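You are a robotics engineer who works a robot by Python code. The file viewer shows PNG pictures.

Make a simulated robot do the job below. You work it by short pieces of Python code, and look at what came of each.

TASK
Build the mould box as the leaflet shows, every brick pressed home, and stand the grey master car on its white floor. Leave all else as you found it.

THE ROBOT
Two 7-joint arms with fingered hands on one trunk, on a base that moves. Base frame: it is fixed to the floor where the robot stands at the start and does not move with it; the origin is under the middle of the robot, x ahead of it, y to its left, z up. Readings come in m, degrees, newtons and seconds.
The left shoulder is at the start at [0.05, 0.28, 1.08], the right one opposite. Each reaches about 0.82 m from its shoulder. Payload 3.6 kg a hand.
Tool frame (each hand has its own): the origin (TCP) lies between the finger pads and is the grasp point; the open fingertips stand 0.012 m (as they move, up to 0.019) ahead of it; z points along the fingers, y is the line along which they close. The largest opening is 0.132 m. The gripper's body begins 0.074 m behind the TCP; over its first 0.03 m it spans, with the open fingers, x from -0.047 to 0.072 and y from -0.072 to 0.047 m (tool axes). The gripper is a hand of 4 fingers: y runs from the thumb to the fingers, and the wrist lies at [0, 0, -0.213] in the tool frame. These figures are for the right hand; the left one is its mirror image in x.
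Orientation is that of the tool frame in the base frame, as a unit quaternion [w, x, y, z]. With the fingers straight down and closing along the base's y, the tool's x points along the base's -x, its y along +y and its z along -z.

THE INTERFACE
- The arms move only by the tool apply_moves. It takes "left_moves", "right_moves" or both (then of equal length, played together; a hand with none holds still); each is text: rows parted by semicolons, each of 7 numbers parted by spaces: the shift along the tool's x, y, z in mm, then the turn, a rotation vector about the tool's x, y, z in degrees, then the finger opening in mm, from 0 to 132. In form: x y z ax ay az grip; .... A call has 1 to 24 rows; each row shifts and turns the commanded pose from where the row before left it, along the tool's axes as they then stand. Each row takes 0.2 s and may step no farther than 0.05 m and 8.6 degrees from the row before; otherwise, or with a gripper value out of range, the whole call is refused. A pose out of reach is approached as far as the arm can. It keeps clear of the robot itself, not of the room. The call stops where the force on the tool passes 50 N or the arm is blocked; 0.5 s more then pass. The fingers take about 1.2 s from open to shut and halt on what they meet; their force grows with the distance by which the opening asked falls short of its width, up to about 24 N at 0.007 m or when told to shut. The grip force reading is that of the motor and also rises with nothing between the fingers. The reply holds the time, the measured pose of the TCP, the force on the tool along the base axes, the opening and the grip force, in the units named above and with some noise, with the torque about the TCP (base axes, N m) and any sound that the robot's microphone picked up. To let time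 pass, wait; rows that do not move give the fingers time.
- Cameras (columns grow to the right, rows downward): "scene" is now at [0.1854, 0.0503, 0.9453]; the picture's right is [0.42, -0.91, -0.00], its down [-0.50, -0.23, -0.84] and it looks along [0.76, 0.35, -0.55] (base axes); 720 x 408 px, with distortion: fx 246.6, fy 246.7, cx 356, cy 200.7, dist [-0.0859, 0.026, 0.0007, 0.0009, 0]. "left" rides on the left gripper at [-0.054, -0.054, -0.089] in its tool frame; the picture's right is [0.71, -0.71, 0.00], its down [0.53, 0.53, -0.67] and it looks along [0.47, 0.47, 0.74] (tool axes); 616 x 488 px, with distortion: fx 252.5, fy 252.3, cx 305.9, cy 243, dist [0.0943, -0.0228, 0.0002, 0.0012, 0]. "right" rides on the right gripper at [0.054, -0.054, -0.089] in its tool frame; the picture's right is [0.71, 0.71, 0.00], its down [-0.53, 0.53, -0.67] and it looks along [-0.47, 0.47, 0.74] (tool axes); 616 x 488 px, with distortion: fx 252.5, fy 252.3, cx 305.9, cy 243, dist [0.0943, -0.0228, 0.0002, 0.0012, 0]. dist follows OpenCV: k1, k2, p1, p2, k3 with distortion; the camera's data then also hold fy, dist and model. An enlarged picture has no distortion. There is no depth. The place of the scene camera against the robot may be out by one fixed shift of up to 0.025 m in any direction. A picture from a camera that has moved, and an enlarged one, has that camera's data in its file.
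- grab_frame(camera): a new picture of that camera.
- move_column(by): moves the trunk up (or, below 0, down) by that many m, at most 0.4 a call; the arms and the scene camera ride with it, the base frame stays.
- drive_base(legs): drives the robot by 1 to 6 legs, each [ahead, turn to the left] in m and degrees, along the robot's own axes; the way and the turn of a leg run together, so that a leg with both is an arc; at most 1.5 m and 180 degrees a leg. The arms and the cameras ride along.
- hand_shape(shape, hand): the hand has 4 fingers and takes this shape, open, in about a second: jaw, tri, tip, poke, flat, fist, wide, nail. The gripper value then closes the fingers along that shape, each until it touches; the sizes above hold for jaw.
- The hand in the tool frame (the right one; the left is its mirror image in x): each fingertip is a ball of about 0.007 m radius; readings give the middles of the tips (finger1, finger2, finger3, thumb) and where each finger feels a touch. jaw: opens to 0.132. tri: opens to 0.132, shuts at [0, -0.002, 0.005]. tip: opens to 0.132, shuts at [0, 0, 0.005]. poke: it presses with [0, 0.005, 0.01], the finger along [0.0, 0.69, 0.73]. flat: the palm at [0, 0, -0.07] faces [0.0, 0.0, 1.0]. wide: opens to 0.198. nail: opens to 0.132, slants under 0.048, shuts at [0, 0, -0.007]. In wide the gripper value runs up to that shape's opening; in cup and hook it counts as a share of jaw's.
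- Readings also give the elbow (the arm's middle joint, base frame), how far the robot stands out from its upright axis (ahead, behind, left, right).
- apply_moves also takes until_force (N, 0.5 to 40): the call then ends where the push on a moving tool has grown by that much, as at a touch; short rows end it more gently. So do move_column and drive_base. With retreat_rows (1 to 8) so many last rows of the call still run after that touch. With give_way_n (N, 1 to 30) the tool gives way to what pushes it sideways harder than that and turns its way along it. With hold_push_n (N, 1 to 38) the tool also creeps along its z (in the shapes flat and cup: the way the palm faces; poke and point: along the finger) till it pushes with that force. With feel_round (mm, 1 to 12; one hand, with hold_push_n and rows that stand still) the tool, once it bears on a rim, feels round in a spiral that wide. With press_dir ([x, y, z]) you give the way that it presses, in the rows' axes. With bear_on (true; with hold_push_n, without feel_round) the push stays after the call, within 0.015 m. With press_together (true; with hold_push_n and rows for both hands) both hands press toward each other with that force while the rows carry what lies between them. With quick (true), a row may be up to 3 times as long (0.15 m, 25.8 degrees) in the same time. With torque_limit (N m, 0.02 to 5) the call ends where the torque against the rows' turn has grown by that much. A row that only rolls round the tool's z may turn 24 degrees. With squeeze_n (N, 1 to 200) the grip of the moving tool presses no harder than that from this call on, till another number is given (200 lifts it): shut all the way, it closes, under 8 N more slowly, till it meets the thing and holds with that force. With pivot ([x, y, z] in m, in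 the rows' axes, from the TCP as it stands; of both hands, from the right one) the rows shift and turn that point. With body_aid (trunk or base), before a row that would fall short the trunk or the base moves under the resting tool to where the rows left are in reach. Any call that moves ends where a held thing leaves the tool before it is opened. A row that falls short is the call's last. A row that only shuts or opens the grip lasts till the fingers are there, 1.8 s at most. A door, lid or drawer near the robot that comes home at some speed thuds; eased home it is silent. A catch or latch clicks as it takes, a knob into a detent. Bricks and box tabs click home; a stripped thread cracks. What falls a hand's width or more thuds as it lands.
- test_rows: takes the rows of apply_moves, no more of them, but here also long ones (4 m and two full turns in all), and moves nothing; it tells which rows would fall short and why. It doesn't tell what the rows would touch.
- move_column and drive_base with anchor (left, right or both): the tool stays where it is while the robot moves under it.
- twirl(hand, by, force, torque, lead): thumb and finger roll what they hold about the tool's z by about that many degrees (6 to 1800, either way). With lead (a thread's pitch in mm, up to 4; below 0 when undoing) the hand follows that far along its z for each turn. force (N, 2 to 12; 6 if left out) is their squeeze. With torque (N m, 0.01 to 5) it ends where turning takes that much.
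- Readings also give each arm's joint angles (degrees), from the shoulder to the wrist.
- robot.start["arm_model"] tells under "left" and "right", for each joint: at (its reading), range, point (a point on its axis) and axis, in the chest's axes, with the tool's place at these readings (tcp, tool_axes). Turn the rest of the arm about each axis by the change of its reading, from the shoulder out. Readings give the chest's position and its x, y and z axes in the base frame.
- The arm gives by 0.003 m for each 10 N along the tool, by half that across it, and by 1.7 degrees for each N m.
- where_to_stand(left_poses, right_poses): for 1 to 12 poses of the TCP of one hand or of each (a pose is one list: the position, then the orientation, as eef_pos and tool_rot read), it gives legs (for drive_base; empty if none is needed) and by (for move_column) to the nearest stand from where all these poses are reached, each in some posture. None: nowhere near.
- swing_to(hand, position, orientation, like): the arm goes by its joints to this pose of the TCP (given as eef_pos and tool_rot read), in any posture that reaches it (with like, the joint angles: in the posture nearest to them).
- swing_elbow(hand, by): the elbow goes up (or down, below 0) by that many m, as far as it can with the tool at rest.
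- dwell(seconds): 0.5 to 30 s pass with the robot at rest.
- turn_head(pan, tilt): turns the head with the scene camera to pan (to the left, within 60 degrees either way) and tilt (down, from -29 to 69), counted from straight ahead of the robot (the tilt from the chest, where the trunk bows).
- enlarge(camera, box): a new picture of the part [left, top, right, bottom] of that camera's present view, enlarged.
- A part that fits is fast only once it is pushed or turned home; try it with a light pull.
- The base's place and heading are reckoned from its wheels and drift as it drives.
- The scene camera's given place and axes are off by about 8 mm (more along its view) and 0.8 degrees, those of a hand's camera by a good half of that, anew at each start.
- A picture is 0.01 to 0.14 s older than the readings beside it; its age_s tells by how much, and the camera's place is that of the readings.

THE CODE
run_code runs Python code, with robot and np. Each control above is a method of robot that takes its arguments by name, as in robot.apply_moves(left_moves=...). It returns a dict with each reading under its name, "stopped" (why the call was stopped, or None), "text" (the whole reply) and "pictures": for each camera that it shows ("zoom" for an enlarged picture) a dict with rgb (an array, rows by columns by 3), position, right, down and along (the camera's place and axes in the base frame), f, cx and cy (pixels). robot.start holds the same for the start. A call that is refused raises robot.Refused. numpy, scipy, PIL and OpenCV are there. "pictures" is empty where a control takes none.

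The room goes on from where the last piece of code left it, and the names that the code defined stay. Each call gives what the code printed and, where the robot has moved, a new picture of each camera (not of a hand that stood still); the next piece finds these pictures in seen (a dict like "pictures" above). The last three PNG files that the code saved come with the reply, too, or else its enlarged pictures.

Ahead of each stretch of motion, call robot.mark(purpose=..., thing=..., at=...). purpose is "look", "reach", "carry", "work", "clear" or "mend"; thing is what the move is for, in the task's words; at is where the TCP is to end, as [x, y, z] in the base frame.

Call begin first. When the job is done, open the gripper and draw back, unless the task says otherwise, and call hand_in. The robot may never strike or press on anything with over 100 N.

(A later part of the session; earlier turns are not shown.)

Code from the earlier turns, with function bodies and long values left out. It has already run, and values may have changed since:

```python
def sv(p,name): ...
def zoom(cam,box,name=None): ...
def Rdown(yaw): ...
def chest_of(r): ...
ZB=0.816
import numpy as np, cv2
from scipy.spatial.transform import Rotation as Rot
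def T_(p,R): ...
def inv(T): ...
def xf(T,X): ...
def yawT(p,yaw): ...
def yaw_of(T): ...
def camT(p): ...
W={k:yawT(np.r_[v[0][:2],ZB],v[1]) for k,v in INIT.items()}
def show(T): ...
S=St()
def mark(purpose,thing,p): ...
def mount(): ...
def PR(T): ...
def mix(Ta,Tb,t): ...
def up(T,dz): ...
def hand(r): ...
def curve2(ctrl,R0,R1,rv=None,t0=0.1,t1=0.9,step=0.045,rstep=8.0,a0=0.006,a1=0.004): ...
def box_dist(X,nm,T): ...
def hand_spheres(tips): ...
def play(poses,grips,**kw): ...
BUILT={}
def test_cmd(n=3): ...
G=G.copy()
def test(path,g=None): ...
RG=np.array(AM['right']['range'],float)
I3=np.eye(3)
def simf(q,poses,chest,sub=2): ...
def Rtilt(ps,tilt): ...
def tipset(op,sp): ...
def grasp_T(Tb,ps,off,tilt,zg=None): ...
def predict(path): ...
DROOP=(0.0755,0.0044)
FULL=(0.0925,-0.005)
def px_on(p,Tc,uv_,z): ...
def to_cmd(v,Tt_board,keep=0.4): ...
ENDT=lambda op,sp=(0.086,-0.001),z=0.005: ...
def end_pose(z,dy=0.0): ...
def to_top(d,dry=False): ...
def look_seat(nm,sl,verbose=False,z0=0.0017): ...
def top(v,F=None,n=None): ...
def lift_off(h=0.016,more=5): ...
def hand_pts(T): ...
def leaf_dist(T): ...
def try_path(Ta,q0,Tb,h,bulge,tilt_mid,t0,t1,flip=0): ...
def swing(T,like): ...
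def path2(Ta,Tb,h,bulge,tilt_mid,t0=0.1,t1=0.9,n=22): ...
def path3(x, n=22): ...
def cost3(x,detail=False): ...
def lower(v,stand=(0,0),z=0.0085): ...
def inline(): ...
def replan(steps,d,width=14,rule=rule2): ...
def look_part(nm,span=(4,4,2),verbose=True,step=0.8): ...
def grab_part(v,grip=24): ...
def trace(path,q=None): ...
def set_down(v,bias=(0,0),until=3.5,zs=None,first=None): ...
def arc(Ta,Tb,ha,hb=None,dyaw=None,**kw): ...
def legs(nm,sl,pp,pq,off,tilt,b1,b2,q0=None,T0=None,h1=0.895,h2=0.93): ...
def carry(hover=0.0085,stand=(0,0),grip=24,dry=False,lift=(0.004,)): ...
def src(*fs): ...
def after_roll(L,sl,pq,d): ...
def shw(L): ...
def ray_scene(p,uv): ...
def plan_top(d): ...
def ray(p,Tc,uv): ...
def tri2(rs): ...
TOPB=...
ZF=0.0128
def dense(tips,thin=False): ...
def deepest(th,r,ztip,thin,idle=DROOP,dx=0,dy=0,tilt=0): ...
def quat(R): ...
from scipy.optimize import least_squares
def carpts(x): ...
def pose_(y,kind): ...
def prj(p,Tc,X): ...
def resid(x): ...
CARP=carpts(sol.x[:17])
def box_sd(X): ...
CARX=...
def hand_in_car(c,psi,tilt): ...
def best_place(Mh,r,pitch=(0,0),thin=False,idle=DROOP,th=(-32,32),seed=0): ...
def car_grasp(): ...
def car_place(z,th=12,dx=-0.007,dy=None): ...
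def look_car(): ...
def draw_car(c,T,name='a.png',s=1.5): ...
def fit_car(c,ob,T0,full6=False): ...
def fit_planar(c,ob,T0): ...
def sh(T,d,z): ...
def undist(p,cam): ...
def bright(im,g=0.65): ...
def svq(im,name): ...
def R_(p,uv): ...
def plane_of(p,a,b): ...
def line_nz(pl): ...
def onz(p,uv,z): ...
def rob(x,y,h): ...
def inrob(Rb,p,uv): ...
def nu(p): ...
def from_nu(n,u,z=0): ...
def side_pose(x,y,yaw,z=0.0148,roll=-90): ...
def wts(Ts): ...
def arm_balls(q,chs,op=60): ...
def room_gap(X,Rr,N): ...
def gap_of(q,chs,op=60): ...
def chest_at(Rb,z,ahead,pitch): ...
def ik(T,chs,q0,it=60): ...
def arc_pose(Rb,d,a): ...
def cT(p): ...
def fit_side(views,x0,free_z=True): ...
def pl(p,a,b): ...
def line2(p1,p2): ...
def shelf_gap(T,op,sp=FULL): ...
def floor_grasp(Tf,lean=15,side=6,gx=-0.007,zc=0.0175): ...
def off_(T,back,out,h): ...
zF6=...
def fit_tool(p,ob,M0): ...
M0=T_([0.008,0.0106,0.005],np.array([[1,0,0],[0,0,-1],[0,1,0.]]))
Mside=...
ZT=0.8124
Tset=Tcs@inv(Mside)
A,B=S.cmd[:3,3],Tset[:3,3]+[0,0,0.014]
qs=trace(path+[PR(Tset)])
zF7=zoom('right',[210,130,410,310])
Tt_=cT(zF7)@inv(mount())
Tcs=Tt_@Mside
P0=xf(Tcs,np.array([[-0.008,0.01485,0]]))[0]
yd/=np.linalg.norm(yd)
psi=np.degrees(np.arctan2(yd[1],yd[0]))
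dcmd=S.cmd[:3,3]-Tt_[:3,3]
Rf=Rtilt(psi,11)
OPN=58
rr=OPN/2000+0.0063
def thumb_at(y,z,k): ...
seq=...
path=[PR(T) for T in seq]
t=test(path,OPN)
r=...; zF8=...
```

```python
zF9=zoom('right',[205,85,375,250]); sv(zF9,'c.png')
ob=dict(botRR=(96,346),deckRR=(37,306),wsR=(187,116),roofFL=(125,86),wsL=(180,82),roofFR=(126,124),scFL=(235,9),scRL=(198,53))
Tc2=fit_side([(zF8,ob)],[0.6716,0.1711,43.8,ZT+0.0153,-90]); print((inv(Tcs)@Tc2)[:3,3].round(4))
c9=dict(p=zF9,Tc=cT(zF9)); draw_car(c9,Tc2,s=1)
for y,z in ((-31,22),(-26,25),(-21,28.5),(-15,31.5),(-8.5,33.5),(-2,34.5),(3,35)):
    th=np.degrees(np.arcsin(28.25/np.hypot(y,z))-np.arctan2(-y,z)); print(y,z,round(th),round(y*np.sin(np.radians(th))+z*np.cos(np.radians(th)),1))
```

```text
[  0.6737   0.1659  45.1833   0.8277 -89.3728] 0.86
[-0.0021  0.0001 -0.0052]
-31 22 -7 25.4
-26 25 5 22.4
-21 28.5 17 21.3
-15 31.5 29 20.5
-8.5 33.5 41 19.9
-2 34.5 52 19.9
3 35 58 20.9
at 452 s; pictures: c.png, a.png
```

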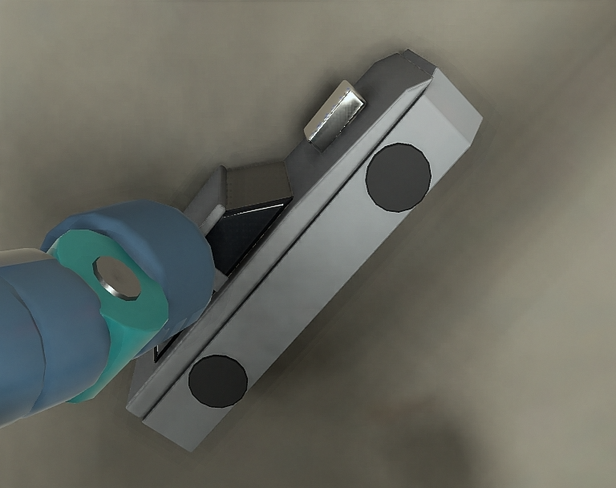

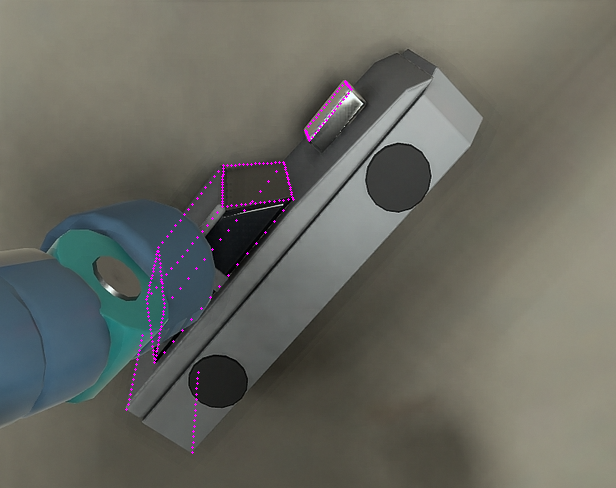

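```python
P0=xf(Tc2,np.array([[-0.007,0.01485,0]]))[0]; P0[2]=ZT+0.0004; yd=-Tc2[:3,2].copy(); yd[2]=0; yd/=np.linalg.norm(yd); psi=np.degrees(np.arctan2(yd[1],yd[0])); Rf=Rtilt(psi,11)
Tt_=cT(zF9)@inv(mount()); dcmd=S.cmd[:3,3]-Tt_[:3,3]; dcmd[2]=0; print(dcmd.round(4))
tp=xf(Tt_,np.array([[0,-rr,0.005]]))[0]-P0; print('thumb now',round(tp@yd*1e3,1),round(tp[2]*1e3,1))
seq=[thumb_at(y,z,1) for y,z in ((-33,38),(-38,27),(-36,18.5),(-31,17.5),(-26.5,22),(-21.5,27.8),(-15,32.4),(-8,35),(-1,36.3),(4,37.3),(0,41),(-12,42),(-19,40))]
path=[PR(T) for T in seq]; print(predict(path)); t=test(path,OPN); print(t)
if t.startswith('every'):
    mark('mend','grey master car',seq[-1][:3,3]); r=play(path,OPN); hand(r)
    zF8=zoom('right',[220,110,420,290]); sv(zF8,'c.png'); sv(zoom('scene',[410,160,470,220]),'d.png')
```

```text
[0.0001 0.0008 0.    ]
thumb now -23.3 42.7
([-16, 16, 38, 93, 17, -80, 118], 'least margin 34 (j6)', 'err 0.1')
every row is in reach
t 455.6 pos [0.6804, 0.1503, 0.8575] off [ 0.8  0.6 -0.2] F [-0.4, 0.6, 0.2] Tq [0.03, 0.01, 0.02] open 0.0589 grip 0.0 q [-16, 16, 38, 92, 17, -80, 118] | []
t 455.6 open 0.0589 grip 0.0 tips [[95.2, 0.4, -7.5], [0.0, 35.6, 5.4], [-95.8, -0.1, -8.7], [-0.9, -35.3, 4.9]] touch None
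at 456 s; pictures: scene, right, c.png, d.png
```

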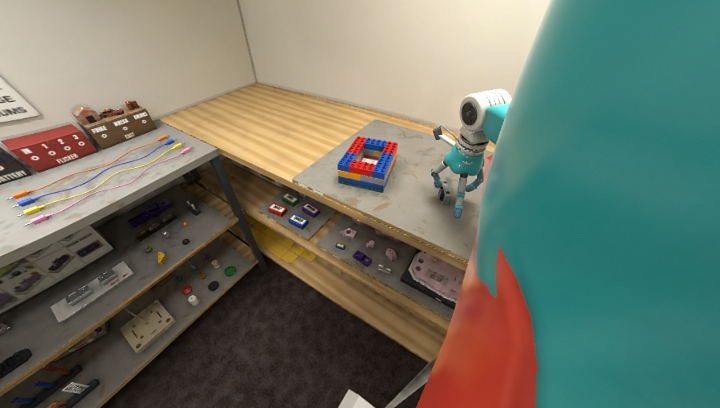

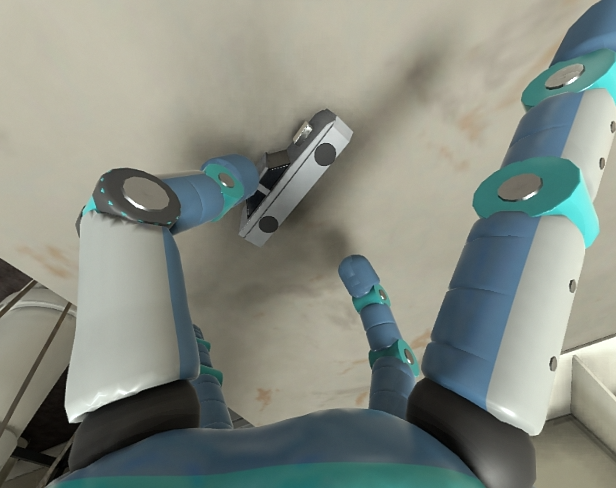

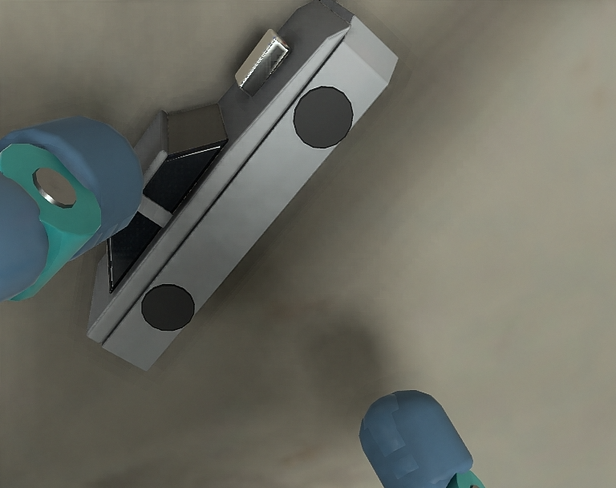

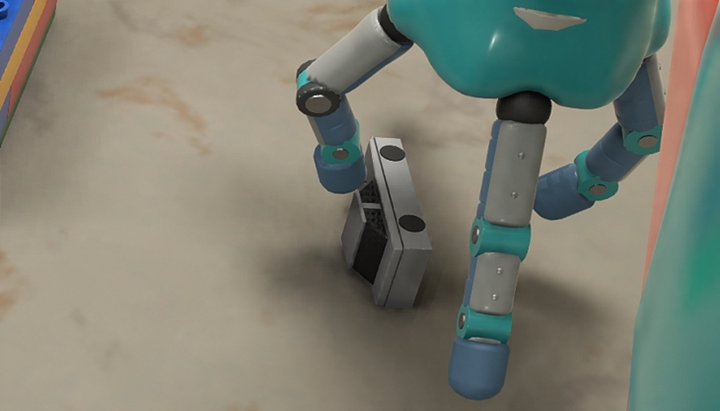

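```python
ob=dict(botRR=(147,371),deckRR=(87,334),wsR=(227,141),wsL=(218,104),roofFL=(163,110),roofFR=(166,152),scFL=(271,28),scRL=(235,74),rbR=(110,292))
Tc3=fit_side([(zF8,ob)],[0.678,0.161,43.8,ZT+0.0153,-90]); print((inv(Tc2)@Tc3)[:3,3].round(4))
Tt_=cT(zF8)@inv(mount()); dcmd=S.cmd[:3,3]-Tt_[:3,3]; print(dcmd.round(4)); zb=Tc3[2,3]-0.01485
Tg2=floor_grasp(Tc3,15,2,gx=-0.0075,zc=zb+0.0195); Tg2[:3,3]+=dcmd
Ta_=up(Tg2,0.018)
seq=[up(mix(S.cmd,Ta_,0.3),0.002),up(mix(S.cmd,Ta_,0.65),0.002),mix(S.cmd,Ta_,0.95),up(Tg2,0.009),up(Tg2,0.003),up(Tg2,0.0005),Tg2]
def car_gap(T,op,Tc,sp=FULL):
    X,R,I=hand_spheres(tipset(op,sp)); Xw=xf(T,X); L=xf(inv(Tc),Xw)
    dc=np.min([np.linalg.norm(np.maximum(0,np.maximum(np.array(lo)-L,L-np.array(hi))),axis=1) for lo,hi in (((-.0337,-.0149,0),(.035,.0149,.0135)),((-.019,-.0122,0),(.004,.0122,.0213)))],axis=0)-R
    return round(float(dc.min())*1e3,1),round(float((Xw[:,2]-R).min()-zb)*1e3,1)
gr=[58,50,44,40,40,40,40]; print([car_gap(T,g,Tc3) for T,g in zip(seq,gr)])
path=[PR(T) for T in seq]; print(predict(path)); t=test(path,40); print(t)
if t.startswith('every') and min(car_gap(T,g,Tc3)[0] for T,g in zip(seq,gr))>3:
    mark('mend','grey master car',Tg2[:3,3]); r=play(path,gr)
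    if not r['stopped'] and np.linalg.norm(r['right_wrist_force'])<2.5:
        r=play([PR(Tg2)],15,squeeze_n=8); hand(r)
    zF8=zoom('right',[210,130,410,310]); sv(zF8,'c.png')
```

```text
[  0.6803   0.1616  49.7125   0.8264 -89.4441] 0.81
[ 0.0016  0.0012 -0.0077]
[-0.0002 -0.0003  0.0014]
[(10.7, 31.8), (10.2, 29.2), (10.2, 24.9), (8.4, 15.9), (8.3, 9.9), (8.3, 7.4), (8.3, 6.9)]
([-6, 21, 29, 78, 8, -90, 120], 'least margin 22 (j6)', 'err 0.7')
every row is in reach
t 457.1 pos [0.6657, 0.1656, 0.8384] off [-0.4  2.4  1.1] F [-0.5, 0.1, -0.4] Tq [-0.01, 0.01, 0.02] open 0.0409 grip 0.1 q [-6, 21, 30, 79, 7, -90, 120] | []
t 458.2 pos [0.6658, 0.1654, 0.8383] off [-0.3  2.2  1. ] F [-0.3, -0.5, 0.8] Tq [0.0, 0.03, 0.01] open 0.0195 grip 8.3 q [-6, 21, 30, 79, 7, -90, 120] | ['right_mean force: [-0.33, 0.07, -0.37]', 'right_touch: [-, [-0.0002, 0.0107, 0.0046], -, [-0.0002, -0.0111, 0.0051]]']
t 458.2 open 0.0195 grip 8.3 tips [[85.3, 0.9, 0.2], [0.1, 15.3, 4.5], [-88.1, -0.9, -2.7], [-0.4, -16.3, 5.5]] touch [None, [-0.0002, 0.0107, 0.0046], None, [-0.0002, -0.0111, 0.0051]]
at 458 s; pictures: scene, right, c.png
```

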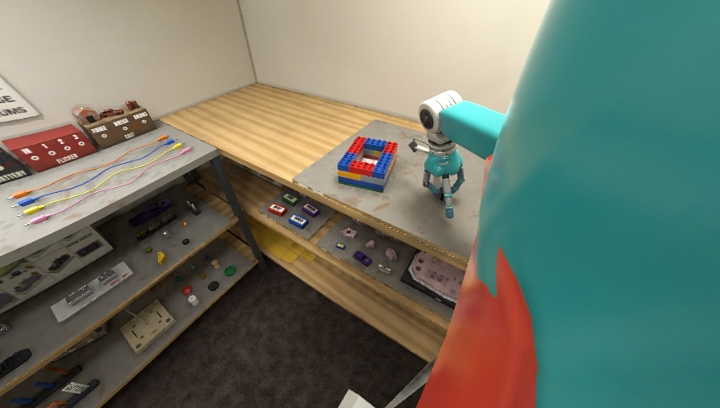

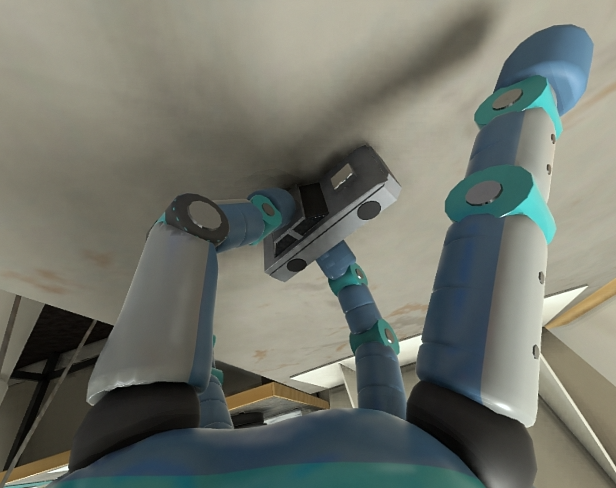

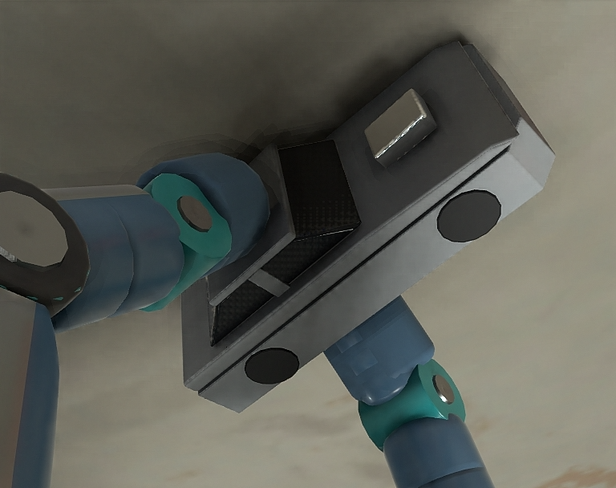

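```python
Ms2=fit_tool(zF8,dict(roofFL=(276,143),roofFR=(295,234),wsL=(332,140),wsR=(361,225),rbR=(211,346),roofRR=(208,303),botRR=(240,413),scFL=(413,88),scFR=(426,115),scRR=(377,160),scRL=(363,131)),M0); print(Ms2.round(4))
Tt_=cT(zF8)@inv(mount()); Tc4=Tt_@Ms2; print(Tc4.round(4)); print('lowest',np.sort(xf(Tc4,np.r_[CARX*1e-3,[CARP['roofFL'],CARP['roofRL']]])[:,2])[:5]-ZT)
print('tips in car',xf(inv(Ms2),np.array([[0,0.0172,0.0046],[0,-0.0172,0.0051]])).round(4)*1e3)
dcmd=S.cmd[:3,3]-Tt_[:3,3]; print(dcmd)
yawc=yaw_of(Tc4); zb=ZT+0.0003
def rolled(a,h=0.001):
    R=Rot.from_euler('ZX',[yawc,-90+a],degrees=True).as_matrix(); piv=xf(Tc4,np.array([[0,0.01485,0]]))[0]; piv[2]=zb+h
    return T_(piv-R@np.array([0,0.01485,0]),R)
for a in (40,44,48):
    T=rolled(a)@inv(Ms2); X,R,I=hand_spheres(tipset(21,DROOP)); print(a,'lean',np.degrees(np.arccos(-T[2,2])).round(1),[round(float((xf(T,X)[I==i,2]-R[I==i]).min()-zb)*1e3,1) for i in range(4)],(xf(T,np.array([[0,0.0172,0.0046]]))[0,2]-zb).round(4))
T=rolled(46)@inv(Ms2); qs=trace([PR(mix(S.cmd,T,k)) for k in np.linspace(0,1,8)[1:]]); print(gap_of(qs[-1],chest_of(S.r),21))
```

```text
fit [-1.17  6.93  1.18  8.84  0.47  2.91] px 1.44
[[ 0.9987 -0.0499  0.0121  0.0068]
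 [ 0.0043 -0.1537 -0.9881  0.0094]
 [ 0.0512  0.9868 -0.1533  0.0119]
 [ 0.      0.      0.      1.    ]]
[[ 0.649   0.0719 -0.7573  0.6805]
 [ 0.7607 -0.0743  0.6448  0.1615]
 [-0.0099 -0.9946 -0.1029  0.829 ]
 [ 0.      0.      0.      1.    ]]
lowest [0.0005 0.0009 0.0016 0.0022 0.0023]
tips in car [[-7.2 -8.1 -6.7]
 [-7.3 -2.3 27.3]]
[-0.0005 -0.0005 -0.0006]
40 lean 31.3 [19.8, 6.8, 12.9, 24.9] 0.0143
44 lean 35.3 [19.3, 4.4, 12.6, 25.5] 0.0129
48 lean 39.3 [18.6, 1.4, 12.2, 26.0] 0.0114
[[-8, 20, 34, 81, 14, -87, 116], [-11, 20, 38, 82, 21, -84, 112], [-12, 19, 41, 81, 29, -81, 107], [-14, 19, 45, 79, 37, -79, 101], [-14, 19, 49, 76, 45, -77, 94], [-14, 19, 52, 71, 54, -77, 87], [-14, 20, 56, 65, 62, -77, 79]] 0.8
{'table': (3, 'f1'), 'front': (712, 'f3'), 'box': (109, 'f0'), 'leaf': (31, 'elbow'), 'floor': (816, 'f1')}
at 458 s; pictures: none, as the robot has not moved
```

```python
shf=from_nu(0,0.03)
def tool_rolled(a,k=1,h=0.0015):
    T=rolled(a,h)@inv(Ms2); T[:3,3]+=dcmd+shf*k; return T
T44=tool_rolled(45); yd=np.array([np.sin(np.radians(yawc)),-np.cos(np.radians(yawc)),0])
seq=[mix(up(S.cmd,0.002),tool_rolled(-6,0,0.003),0.5)]+[tool_rolled(a,k,h) for a,k,h in ((1,0.08,0.003),(9,0.25,0.003),(17,0.45,0.003),(25,0.65,0.003),(33,0.83,0.0025),(40,0.95,0.002))]+[T44,T44]
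def mv(T,y,z): T=up(T,z); T[:3,3]+=yd*y; return T
rel=[T44,mv(T44,0.002,0.0005),mv(T44,0.007,0.0005),mv(T44,0.013,0.0005),mv(T44,0.019,0.0005),mv(T44,0.025,0.002),mv(T44,0.028,0.012)]
Tcu=rolled(90,0); Tcu[:3,3]+=shf-yd*0.002; Tcu[2,3]=ZT
Thv=grasp_T(Tcu,yawc-90,-0.012,11,0.0193+0.018); Thv[:3,3]+=dcmd
back=[up(mix(rel[-1],Thv,k),z) for k,z in ((0.2,0.008),(0.4,0.008),(0.6,0.006),(0.8,0.003),(1,0))]
path=[PR(T) for T in seq+rel+back]; gr=[15]*len(seq)+[28]*len(rel)+[34,40,40,40,40]
qs,e=simf(S.r['right_joint angles'],path,chest_of(S.r)); print(len(path),e,min(gap_of(q,chest_of(S.r),28)['leaf'] for q in qs),min(gap_of(q,chest_of(S.r),28)['box'] for q in qs),np.minimum(qs-RG[:,0],RG[:,1]-qs).min(0).round())
print([car_gap(T,g,Tcu)[0] for T,g in zip(rel[3:]+back,gr[len(seq)+3:])],[car_gap(T,g,Tcu,DROOP)[1] for T,g in zip(seq+rel,gr)])
t=test(path,15); print(t)
if t.startswith('every'):
    mark('mend','grey master car',Thv[:3,3]); r=play(path[:len(seq)],15); hand(r)
    if not r['stopped'] and r.get('right_touch'):
        r=play(path[len(seq):],gr[len(seq):]); hand(r)
    zF8=zoom('right',[220,110,420,290]); sv(zF8,'c.png'); sv(zoom('scene',[400,155,470,220]),'d.png')
```

```text
21 0.000847100582305879 (29, 'elbow') (25, 'camera') [ 51.  39.  91.  54. 103.  25.  52.]
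[2.0, 7.2, 8.7, 18.5, 21.1, 21.5, 19.4, 16.6, 14.3] [10.7, 12.3, 13.4, 14.2, 13.8, 11.3, 8.5, 4.7, 4.7, 2.4, 2.9, 2.9, 2.9, 2.9, 4.4, 14.4]
every row is in reach
t 460.6 pos [0.6732, 0.1748, 0.8392] off [ 1.  -0.8  0.2] F [0.2, -0.9, -0.5] Tq [0.01, 0.0, 0.01] open 0.0195 grip 7.5 q [-11, 21, 54, 64, 59, -76, 82] | ['right_touch: [-, [0.0001, 0.0105, 0.0039], -, [-0.0002, -0.0119, 0.0047]]']
t 460.6 open 0.0195 grip 7.5 tips [[84.5, 0.3, 0.4], [0.1, 15.3, 4.5], [-75.8, -0.1, 2.7], [-0.4, -16.3, 5.5]] touch [None, [0.0001, 0.0105, 0.0039], None, [-0.0002, -0.0119, 0.0047]]
t 464.0 pos [0.6715, 0.1713, 0.8553] off [0.5 1.9 1.3] F [0.3, -0.3, -0.2] Tq [0.03, 0.0, -0.01] open 0.0398 grip 0.1 q [-13, 17, 37, 90, 16, -80, 114] | []
t 464.0 open 0.0398 grip 0.1 tips [[93.6, -0.4, -7.6], [-0.2, 27.0, 4.3], [-95.5, 0.2, -9.2], [0.8, -25.7, 4.4]] touch None
at 464 s; pictures: scene, right, c.png, d.png
```

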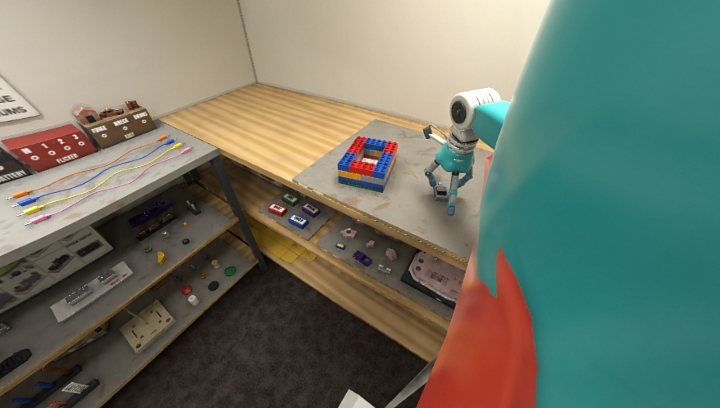

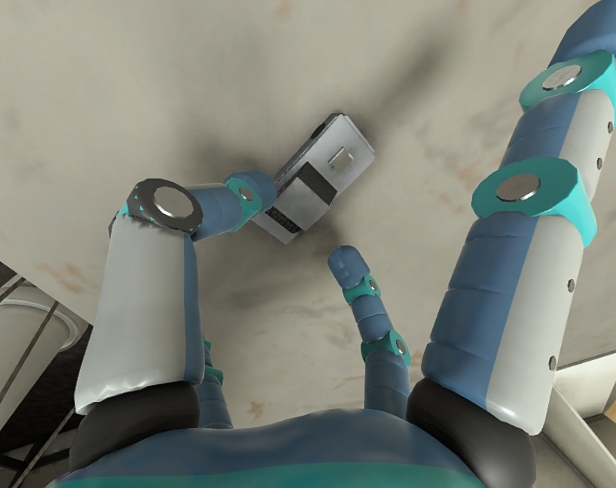

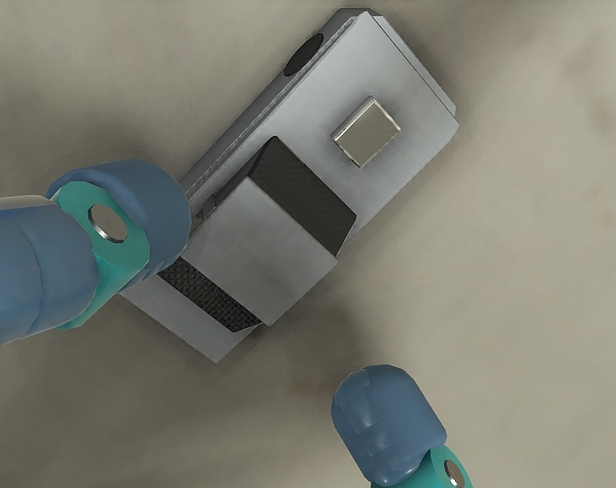

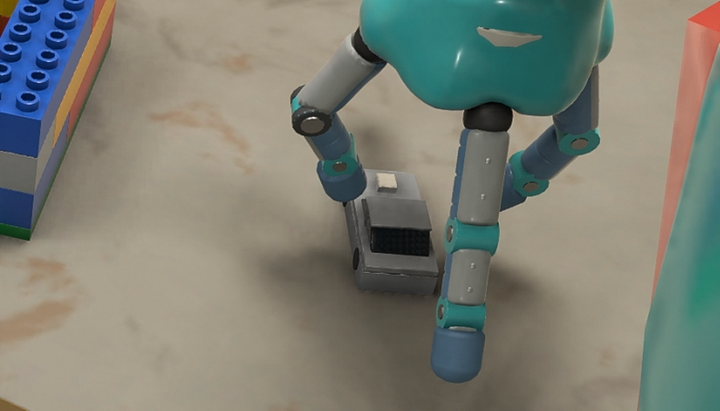

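```python
cc=dict(p=zF8,Tc=cT(zF8))
Tcu=fit_car(cc,dict(roofFL=(249,177),roofFR=(338,261),roofRR=(268,326),wsL=(274,135),wsR=(356,215),rbR=(233,333),deckRR=(217,362),scFL=(372,97),scFR=(401,130),scRR=(361,168),scRL=(332,136)),yawT(Tcu[:3,3],yawc)); print(Tcu[:3,3].round(4),yaw_of(Tcu))
Tt_=cT(zF8)@inv(mount()); Dc=S.cmd@inv(Tt_); print(show(T_(S.cmd[:3,3]-Tt_[:3,3],Dc[:3,:3])))
Tg3=grasp_T(Tcu,yaw_of(Tcu)-90,-0.012,10.5,0.0192); Tc_=Dc@Tg3; h=S.cmd[2,3]-Tc_[2,3]; print('step',((Tc_[:3,3]-S.cmd[:3,3])*1e3).round(1))
mark('reach','grey master car',Tg3[:3,3])
r=play([PR(up(Tc_,h*k)) for k in (0.55,0.2,0.03,0)],[40,36,36,36])
zF8=zoom('right',[210,130,410,310]); sv(zF8,'c.png')
print('tips in car',xf(inv(Tcu)@cT(zF8)@inv(mount()),np.array([[0,0.0243,0.005],[0,-0.0243,0.005]])).round(4)*1e3)
print({k:prj(zF8,cT(zF8),xf(Tcu,CARP[k][None]))[0].round().astype(int).tolist() for k in ('roofFL','roofFR','roofRR','wsL','wsR','scFL','scFR','scRR','scRL')})
```

```text
car fit [-0.17  2.72  0.66 -0.58] px 1.17
[0.6778 0.1814 0.8131] 48.95073922682826
([-1.2, -0.9, -1.4], [-0.23, 0.13, -0.26])
step [ -3.    1.3 -18.2]
t 464.9 pos [0.6695, 0.1725, 0.8373] off [1.4 1.8 1.5] F [-0.4, -0.1, -0.3] Tq [0.0, 0.04, 0.02] open 0.0347 grip 0.0 q [-12, 16, 37, 86, 16, -77, 114] | []
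tips in car [[-12.3 -23.4  17.8]
 [-12.6  25.2  18. ]]
{'roofFL': [311, 179], 'roofFR': [411, 268], 'roofRR': [332, 336], 'wsL': [341, 130], 'wsR': [431, 216], 'scFL': [455, 90], 'scFR': [484, 123], 'scRR': [438, 164], 'scRL': [409, 134]}
at 465 s; pictures: scene, right, c.png
```

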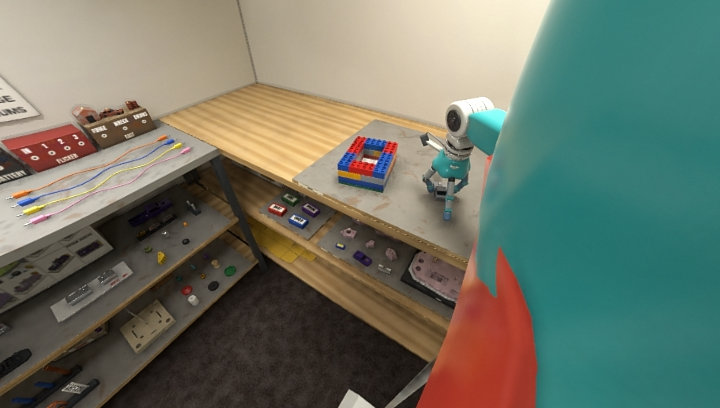

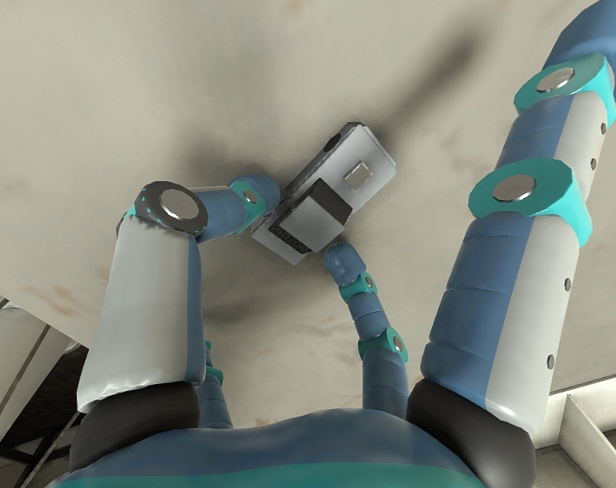

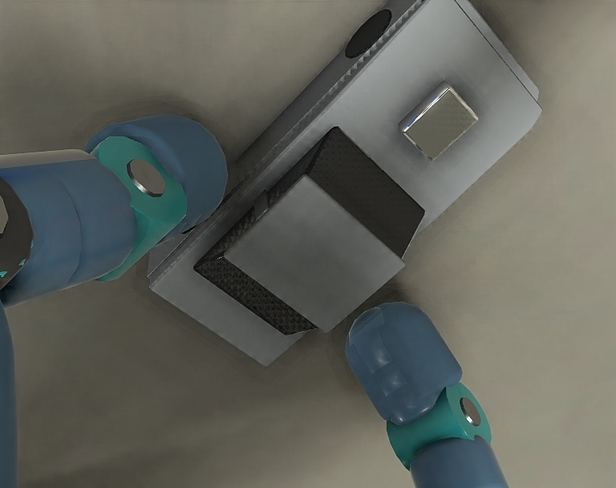

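```python
Tt_=cT(zF8)@inv(mount())
obn=dict(roofFL=(305,174),roofFR=(406,265),roofRR=(328,333),roofRL=(222,253),wsL=(336,126),wsR=(426,213),scFL=(448,85),scFR=(479,120),scRR=(433,161),scRL=(403,129),rbL=(193,266),rbR=(286,336),deckRL=(149,286),deckRR=(267,366))
Tcu=fit_car(dict(p=zF8,Tc=cT(zF8)),obn,Tcu); c_=xf(inv(Tcu)@Tt_,np.array([[0,0,0.0047]]))[0]; print('pinch middle in car',(c_*1e3).round(1))
d=np.array([0,-c_[1],0.0192-c_[2]]); Tc_=S.cmd.copy(); Tc_[:3,3]+=Tcu[:3,:3]@d; print('correction',(d*1e3).round(1))
if np.abs(d).max()<0.003:
    r=play([PR(Tc_),PR(Tc_)],[34,19],squeeze_n=5); hand(r)
    zF9=zoom('right',[210,130,410,310]); sv(zF9,'c.png'); sv(zoom('scene',[410,165,470,215]),'d.png')
```

```text
car fit [-0.19  0.98 -0.55 -0.25] px 0.93
pinch middle in car [-12.3  -0.1  18.8]
correction [0.  0.1 0.4]
t 466.4 pos [0.6695, 0.1725, 0.8374] off [1.5 1.7 1.2] F [0.3, 0.4, -0.2] Tq [0.01, 0.03, 0.0] open 0.0215 grip 4.7 q [-12, 16, 37, 86, 16, -77, 114] | ['right_touch: [-, [0.0001, 0.0126, 0.0049], -, [0.0006, -0.0118, 0.0053]]']
t 466.4 open 0.0215 grip 4.7 tips [[85.4, 0.1, -0.5], [1.0, 16.9, 4.8], [-89.2, 0.3, -3.4], [-0.3, -16.7, 5.3]] touch [None, [0.0001, 0.0126, 0.0049], None, [0.0006, -0.0118, 0.0053]]
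at 466 s; pictures: scene, right, c.png, d.png
```

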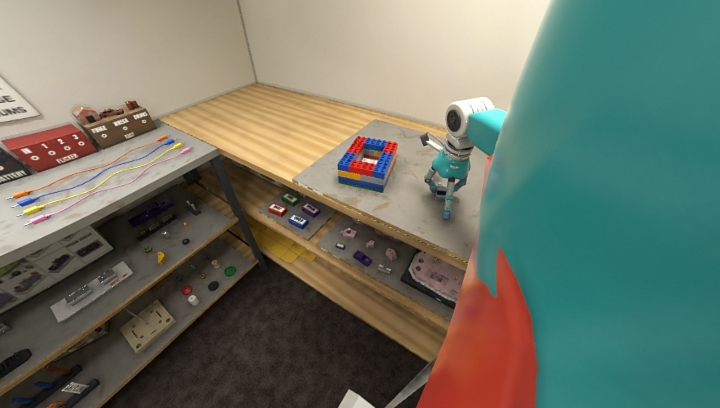

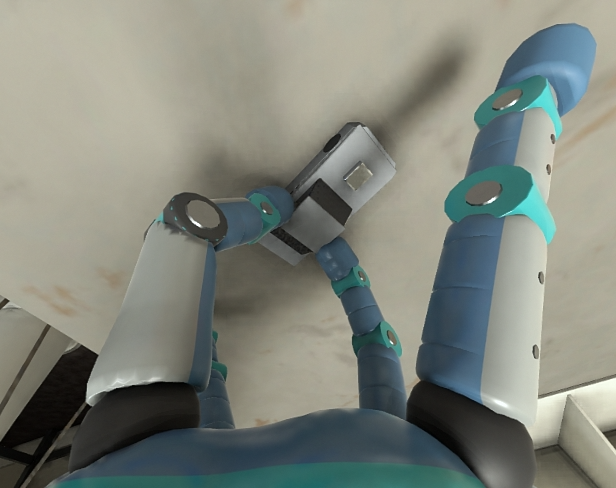

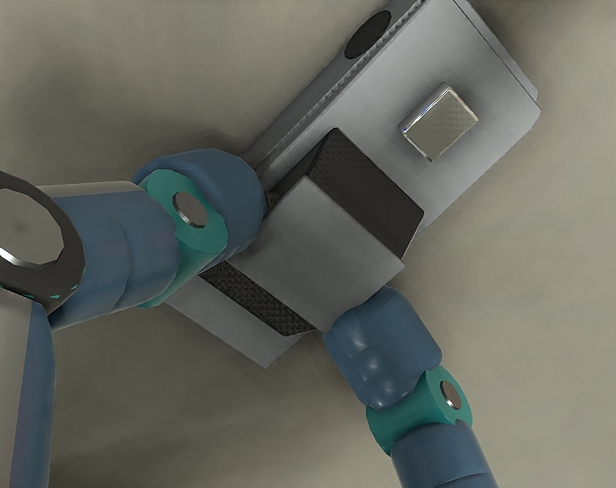

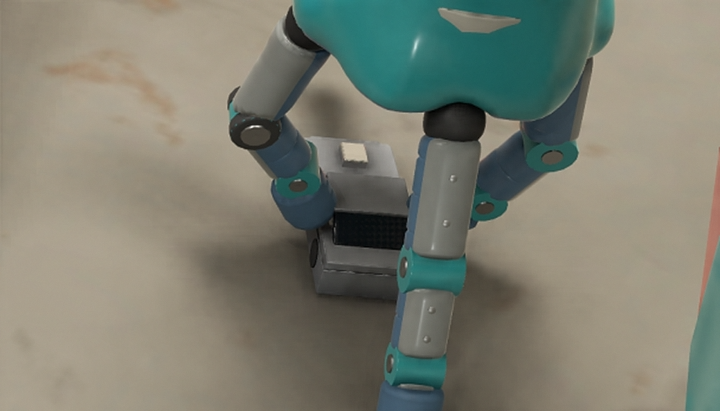

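```python
Mcar=inv(cT(zF9)@inv(mount()))@Tcu
mark('carry','grey master car',(G@W['P'])[:3,3]+[0,0,0.068])
r=play([PR(up(S.cmd,z)) for z in (0.002,0.005,0.008)],19); hand(r)
zG1=zoom('right',[210,130,410,310]); sv(zG1,'c.png'); zB1=zoom('scene',[325,130,410,198]); sv(zB1,'d.png'); zB2=zoom('scene',[410,165,470,215]); sv(zB2,'e.png')
```

```text
t 467.5 pos [0.6679, 0.1725, 0.8451] off [-0.1  1.7  0.9] F [-0.5, -0.2, -0.3] Tq [0.05, 0.04, 0.01] open 0.0214 grip 4.7 q [-12, 17, 37, 87, 16, -79, 114] | ['right_touch: [-, [0.0011, 0.0126, 0.0043], -, [0.0005, -0.0122, 0.0045]]']
t 467.5 open 0.0214 grip 4.7 tips [[82.3, 0.4, 0.8], [1.0, 16.9, 4.8], [-85.6, 0.5, -1.2], [-0.3, -16.7, 5.3]] touch [None, [0.0011, 0.0126, 0.0043], None, [0.0005, -0.0122, 0.0045]]
at 468 s; pictures: scene, right, c.png, d.png, e.png
```

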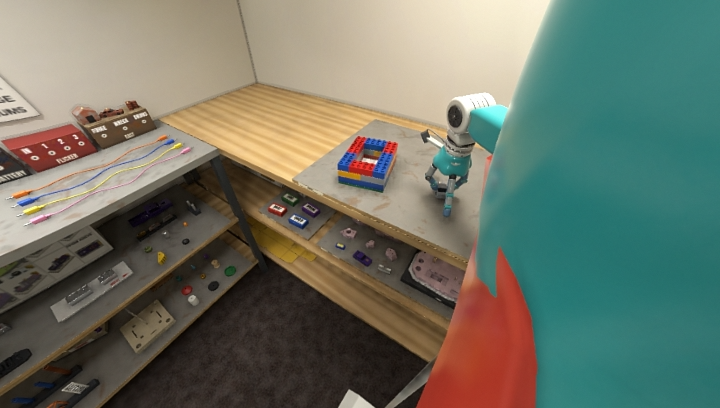

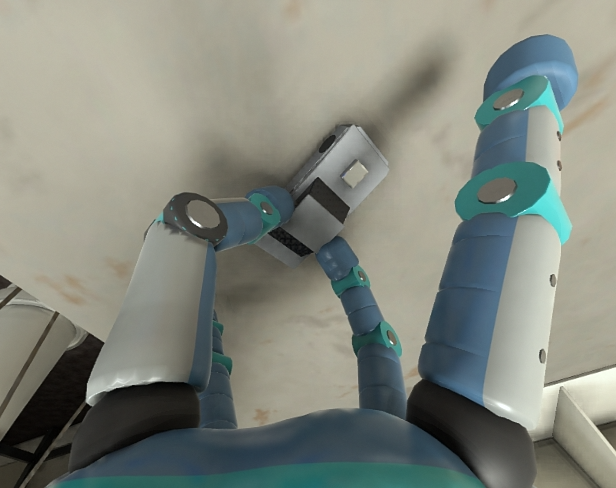

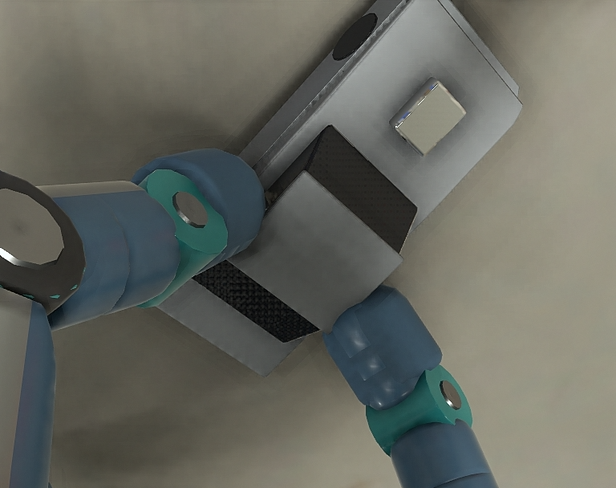

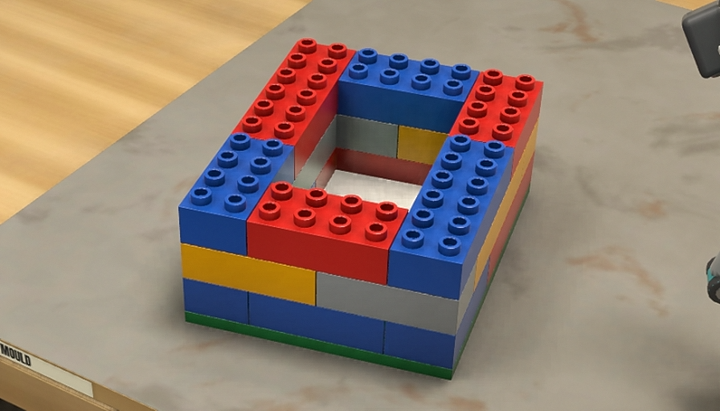

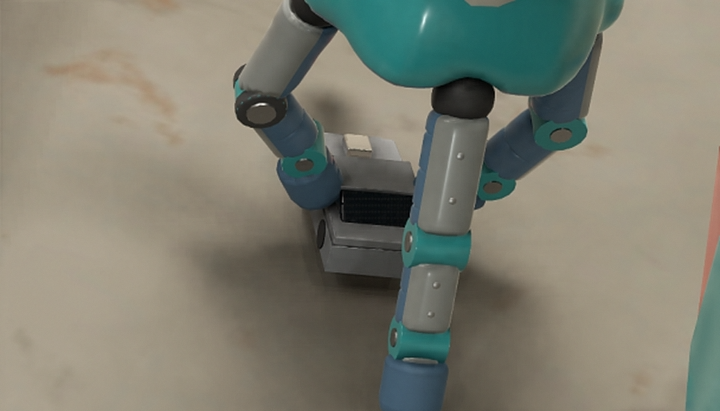

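```python
Mc1=fit_tool(zG1,dict(roofFL=(305,170),roofFR=(403,258),wsL=(329,125),wsR=(417,208),scFL=(435,77),scFR=(466,111),scRR=(423,154),scRL=(391,122),rbR=(284,342),deckRR=(264,375),rbL=(191,275)),Mcar)
Tt_=cT(zG1)@inv(mount()); Tc5=Tt_@Mc1; print('pitch',np.degrees(np.arcsin(-Tc5[2,0])).round(1),'corners',((xf(Tc5,CARX[CARX[:,2]==0]*1e-3)[:,2]-Tcu[2,3])*1e3).round(1),'pinch in car',(xf(inv(Mc1),np.array([[0,0,0.0046]]))*1e3).round(1))
# box from the head camera, tied to the car in the same view
BP=np.array([[-0.07975,0.06375,0.064],[-0.07975,-0.06375,0.064],[0.07975,-0.06375,0.064],[0.07975,0.06375,0.064],[-0.07975,0.06375,0],[-0.07975,-0.06375,0]]); BU=np.array([(179,208),(462,265),(543,83),(297,44),(185,321),(451,379)],float)
Ts0=camT(zB1); PB0=G@W['P']
s=least_squares(lambda y:(prj(zB1,Ts0,xf(yawT([y[0],y[1],ZT],y[2]),BP))-BU).ravel(),[PB0[0,3],PB0[1,3],yaw_of(PB0)],x_scale=[1e-3,1e-3,1]); print('box',s.x.round(4),s.fun.round(1),'was',PB0[:2,3].round(4),round(yaw_of(PB0),1))
for k,uv in (('scFL',(344,135)),('scRL',(346,150)),('scRR',(372,151)),('botRL',(325,271))):
    X=xf(Tc5,CARP[k][None])[0]; print(k,((X-px_on(zB2,camT(zB2),uv,X[2]))*1e3).round(1))
boxS=s.x.copy()
```

```text
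fit [-2.57  0.42 -1.28  1.14  7.06  0.2 ] px 1.32
pitch 7.1 corners [11.   2.5  3.  10.5  2.1  2.5] pinch in car [[-12.2  -0.1  18.8]]
box [ 0.5959  0.3743 35.495 ] [ 1.1 -0.6 -0.8 -1.5 -2.   1.6  0.8  0.1  1.8  1.  -0.9  0.8] was [0.575  0.3659] 36.5
scFL [-17.   -5.9   0. ]
scRL [-15.9  -6.2   0. ]
scRR [-17.   -5.9   0. ]
botRL [-15.8  -6.8   0. ]
at 468 s; pictures: none, as the robot has not moved
```

```python
r=play([PR(S.cmd)],15,squeeze_n=13); hand(r)
if not r['stopped'] and r['right_opening']>0.019:
    r=play([PR(up(S.cmd,z)) for z in (0.003,0.009,0.016)],15); hand(r)
zG2=zoom('right',[210,130,410,310]); sv(zG2,'c.png')
```

```text
t 468.2 pos [0.6679, 0.1727, 0.8451] off [-0.1  1.9  0.9] F [0.0, -1.0, -0.6] Tq [-0.04, 0.0, 0.02] open 0.0221 grip 13.0 q [-12, 17, 37, 87, 16, -79, 114] | ['right_mean force: [0.15, 0.01, -0.53]', 'right_touch: [-, [-0.0004, 0.0136, 0.0054], -, [-0.0002, -0.0116, 0.0046]]']
t 468.2 open 0.0221 grip 13.0 tips [[79.4, 0.3, 2.8], [1.0, 16.9, 4.8], [-82.2, 0.1, 1.4], [0.5, -14.5, 3.7]] touch [None, [-0.0004, 0.0136, 0.0054], None, [-0.0002, -0.0116, 0.0046]]
t 469.2 pos [0.6669, 0.1715, 0.8603] off [-1.1  0.7  0.1] F [-0.2, 0.0, -0.7] Tq [0.0, 0.02, -0.02] open 0.022 grip 12.9 q [-12, 17, 38, 91, 16, -82, 115] | ['right_touch: [-, [0.0003, 0.0132, 0.005], -, [0.0005, -0.0119, 0.006]]']
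t 469.2 open 0.022 grip 12.9 tips [[77.1, -0.1, 4.0], [1.0, 16.9, 4.8], [-79.5, 0.3, 2.3], [0.3, -16.2, 4.3]] touch [None, [0.0003, 0.0132, 0.005], None, [0.0005, -0.0119, 0.006]]
at 469 s; pictures: scene, right, c.png
```

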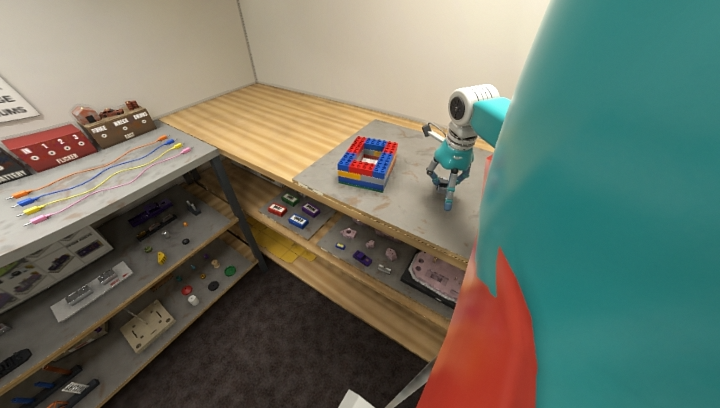

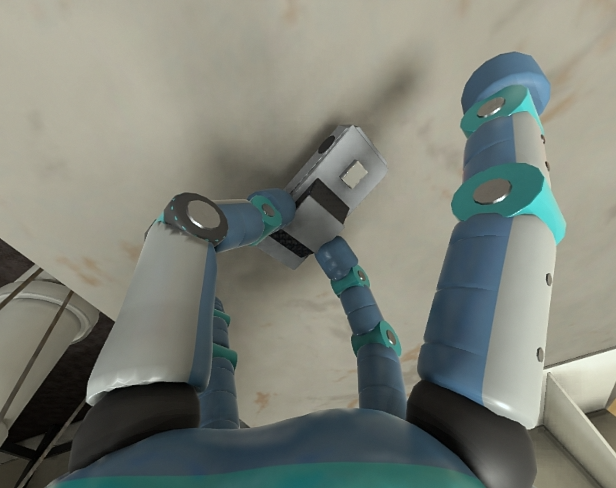

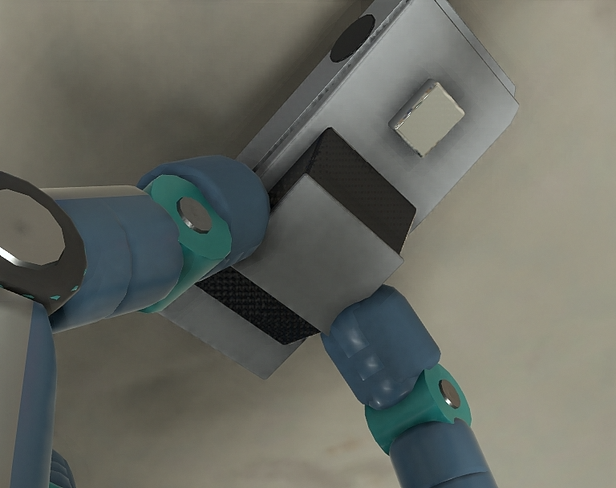

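```python
Mc2=fit_tool(zG2,dict(roofFL=(307,174),roofFR=(403,259),wsL=(329,127),wsR=(417,209),scFL=(435,79),scFR=(465,112),scRR=(422,156),scRL=(391,124),rbR=(285,346),deckRR=(265,379),rbL=(195,281)),Mc1)
Tc5=cT(zG2)@inv(mount())@Mc2; print('pitch',np.degrees(np.arcsin(-Tc5[2,0])).round(1),'roll',np.degrees(np.arcsin(Tc5[2,1])).round(1),'pinch in car',(xf(inv(Mc2),np.array([[0,0,0.0046]]))*1e3).round(1))
Pn=inv(G)@yawT([0.5794,0.3681,ZT],36.0); W['P']=yawT([Pn[0,3],Pn[1,3],ZB],yaw_of(Pn))
for k,sl in BUILT.items(): W[k]=W['P']@sl
def tool_in_box(ztip,x=-0.019,y=0.0,th=8,lean=15):
    R=Rtilt(yaw_of(W['P'])+th-90,lean); return T_(xf(W['P'],np.array([[x,y,ZF+ztip]]))[0]-R[:,2]*0.0046,R)
def box_gaps(Tb,idle=DROOP,thin=False,op=24):
    Fl=inv(W['P']@T_([0,0,ZF],I3)); X,R,I=dense(tipset(op,idle),thin); d=box_sd(xf(Fl@Tb,X)*1e3)-R*1e3; C=xf(Fl@Tb@Mc2,CARX*1e-3)*1e3
    return [round(float(d[I==i].min()),1) for i in range(4)],'car walls',round(48.25-np.abs(C[:,0]).max(),1),round(32.25-np.abs(C[:,1]).max(),1),'gap',C[CARX[:,2]==0][:,2].round(1)[:2]
for z in (0.092,0.06,0.053,0.051,0.049): print(z,box_gaps(tool_in_box(z)),box_gaps(tool_in_box(z),thin=True)[0])
Th=G@tool_in_box(0.092); A,B=S.cmd[:3,3],Th[:3,3]
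path=curve2([A,np.r_[A[:2],0.925],np.r_[A[:2],0.94],np.r_[B[:2],0.935],B],S.cmd[:3,:3],Th[:3,:3],a0=0.012,a1=0.006,step=0.035)
def all_gap(p):
    Tb=inv(G)@T_(*p); X,R,I=hand_spheres(tipset(24,DROOP)); Xw=np.r_[xf(Tb,X),xf(Tb@Mc2,CARX*1e-3),xf(Tb,np.array([[0.06,-0.06,-0.1]]))]; R=np.r_[R,np.zeros(len(CARX)),0.03]
    return round(float((np.min([box_dist(Xw,k,W[k]) for k in TOPB],axis=0)-R).min())*1e3)
print([all_gap(p) for p in path],predict(path+[PR(G@tool_in_box(0.05))])); t=test(path+[PR(G@tool_in_box(0.05))],15); print(t)
if t.startswith('every') and min(all_gap(p) for p in path)>=8:
    mark('carry','grey master car',(G@tool_in_box(0.051))[:3,3]); r=play(path,15); hand(r)
```

```text
fit [-0.62  0.21  0.37  1.69  1.35  0.24] px 1.56
pitch 8.4 roll 2.7 pinch in car [[-12.    0.3  18.2]]
0.092 ([49.5, 33.6, 15.8, 33.0], 'car walls', np.float64(4.7), np.float64(11.3), 'gap', array([75.9, 71.4])) [49.5, 33.6, 15.8, 33.0]
0.06 ([17.5, 6.5, 4.4, 5.7], 'car walls', np.float64(4.7), np.float64(11.3), 'gap', array([43.9, 39.4])) [17.5, 7.4, 4.5, 6.5]
0.053 ([10.5, 0.8, 4.3, -0.0], 'car walls', np.float64(4.7), np.float64(11.3), 'gap', array([36.9, 32.4])) [10.5, 2.0, 4.5, 1.1]
0.051 ([8.5, -0.8, 3.9, -1.7], 'car walls', np.float64(4.7), np.float64(11.3), 'gap', array([34.9, 30.4])) [8.5, 0.4, 4.5, -0.5]
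0.049 ([6.5, -2.4, 3.5, -3.3], 'car walls', np.float64(4.7), np.float64(11.3), 'gap', array([32.9, 28.4])) [6.5, -1.2, 4.5, -2.0]
[97, 102, 87, 66, 41, 26, 24, 22, 20, 16] ([17, 21, 27, 65, 0, -78, 133], 'least margin 21 (j6)', 'err 0.8')
every row is in reach
t 471.7 pos [0.5625, 0.3556, 0.9241] off [-0.7 -0.5  2.6] F [0.8, 0.5, 0.1] Tq [0.05, 0.04, -0.01] open 0.022 grip 13.6 q [16, 21, 28, 74, 2, -87, 132] | ['right_touch: [-, [0.0, 0.0133, 0.0055], -, [0.0004, -0.0123, 0.0057]]']
t 471.7 open 0.022 grip 13.6 tips [[77.1, -0.1, 4.0], [1.0, 16.9, 4.8], [-79.5, 0.3, 2.3], [0.2, -14.8, 4.2]] touch [None, [0.0, 0.0133, 0.0055], None, [0.0004, -0.0123, 0.0057]]
at 472 s; pictures: scene, right
```

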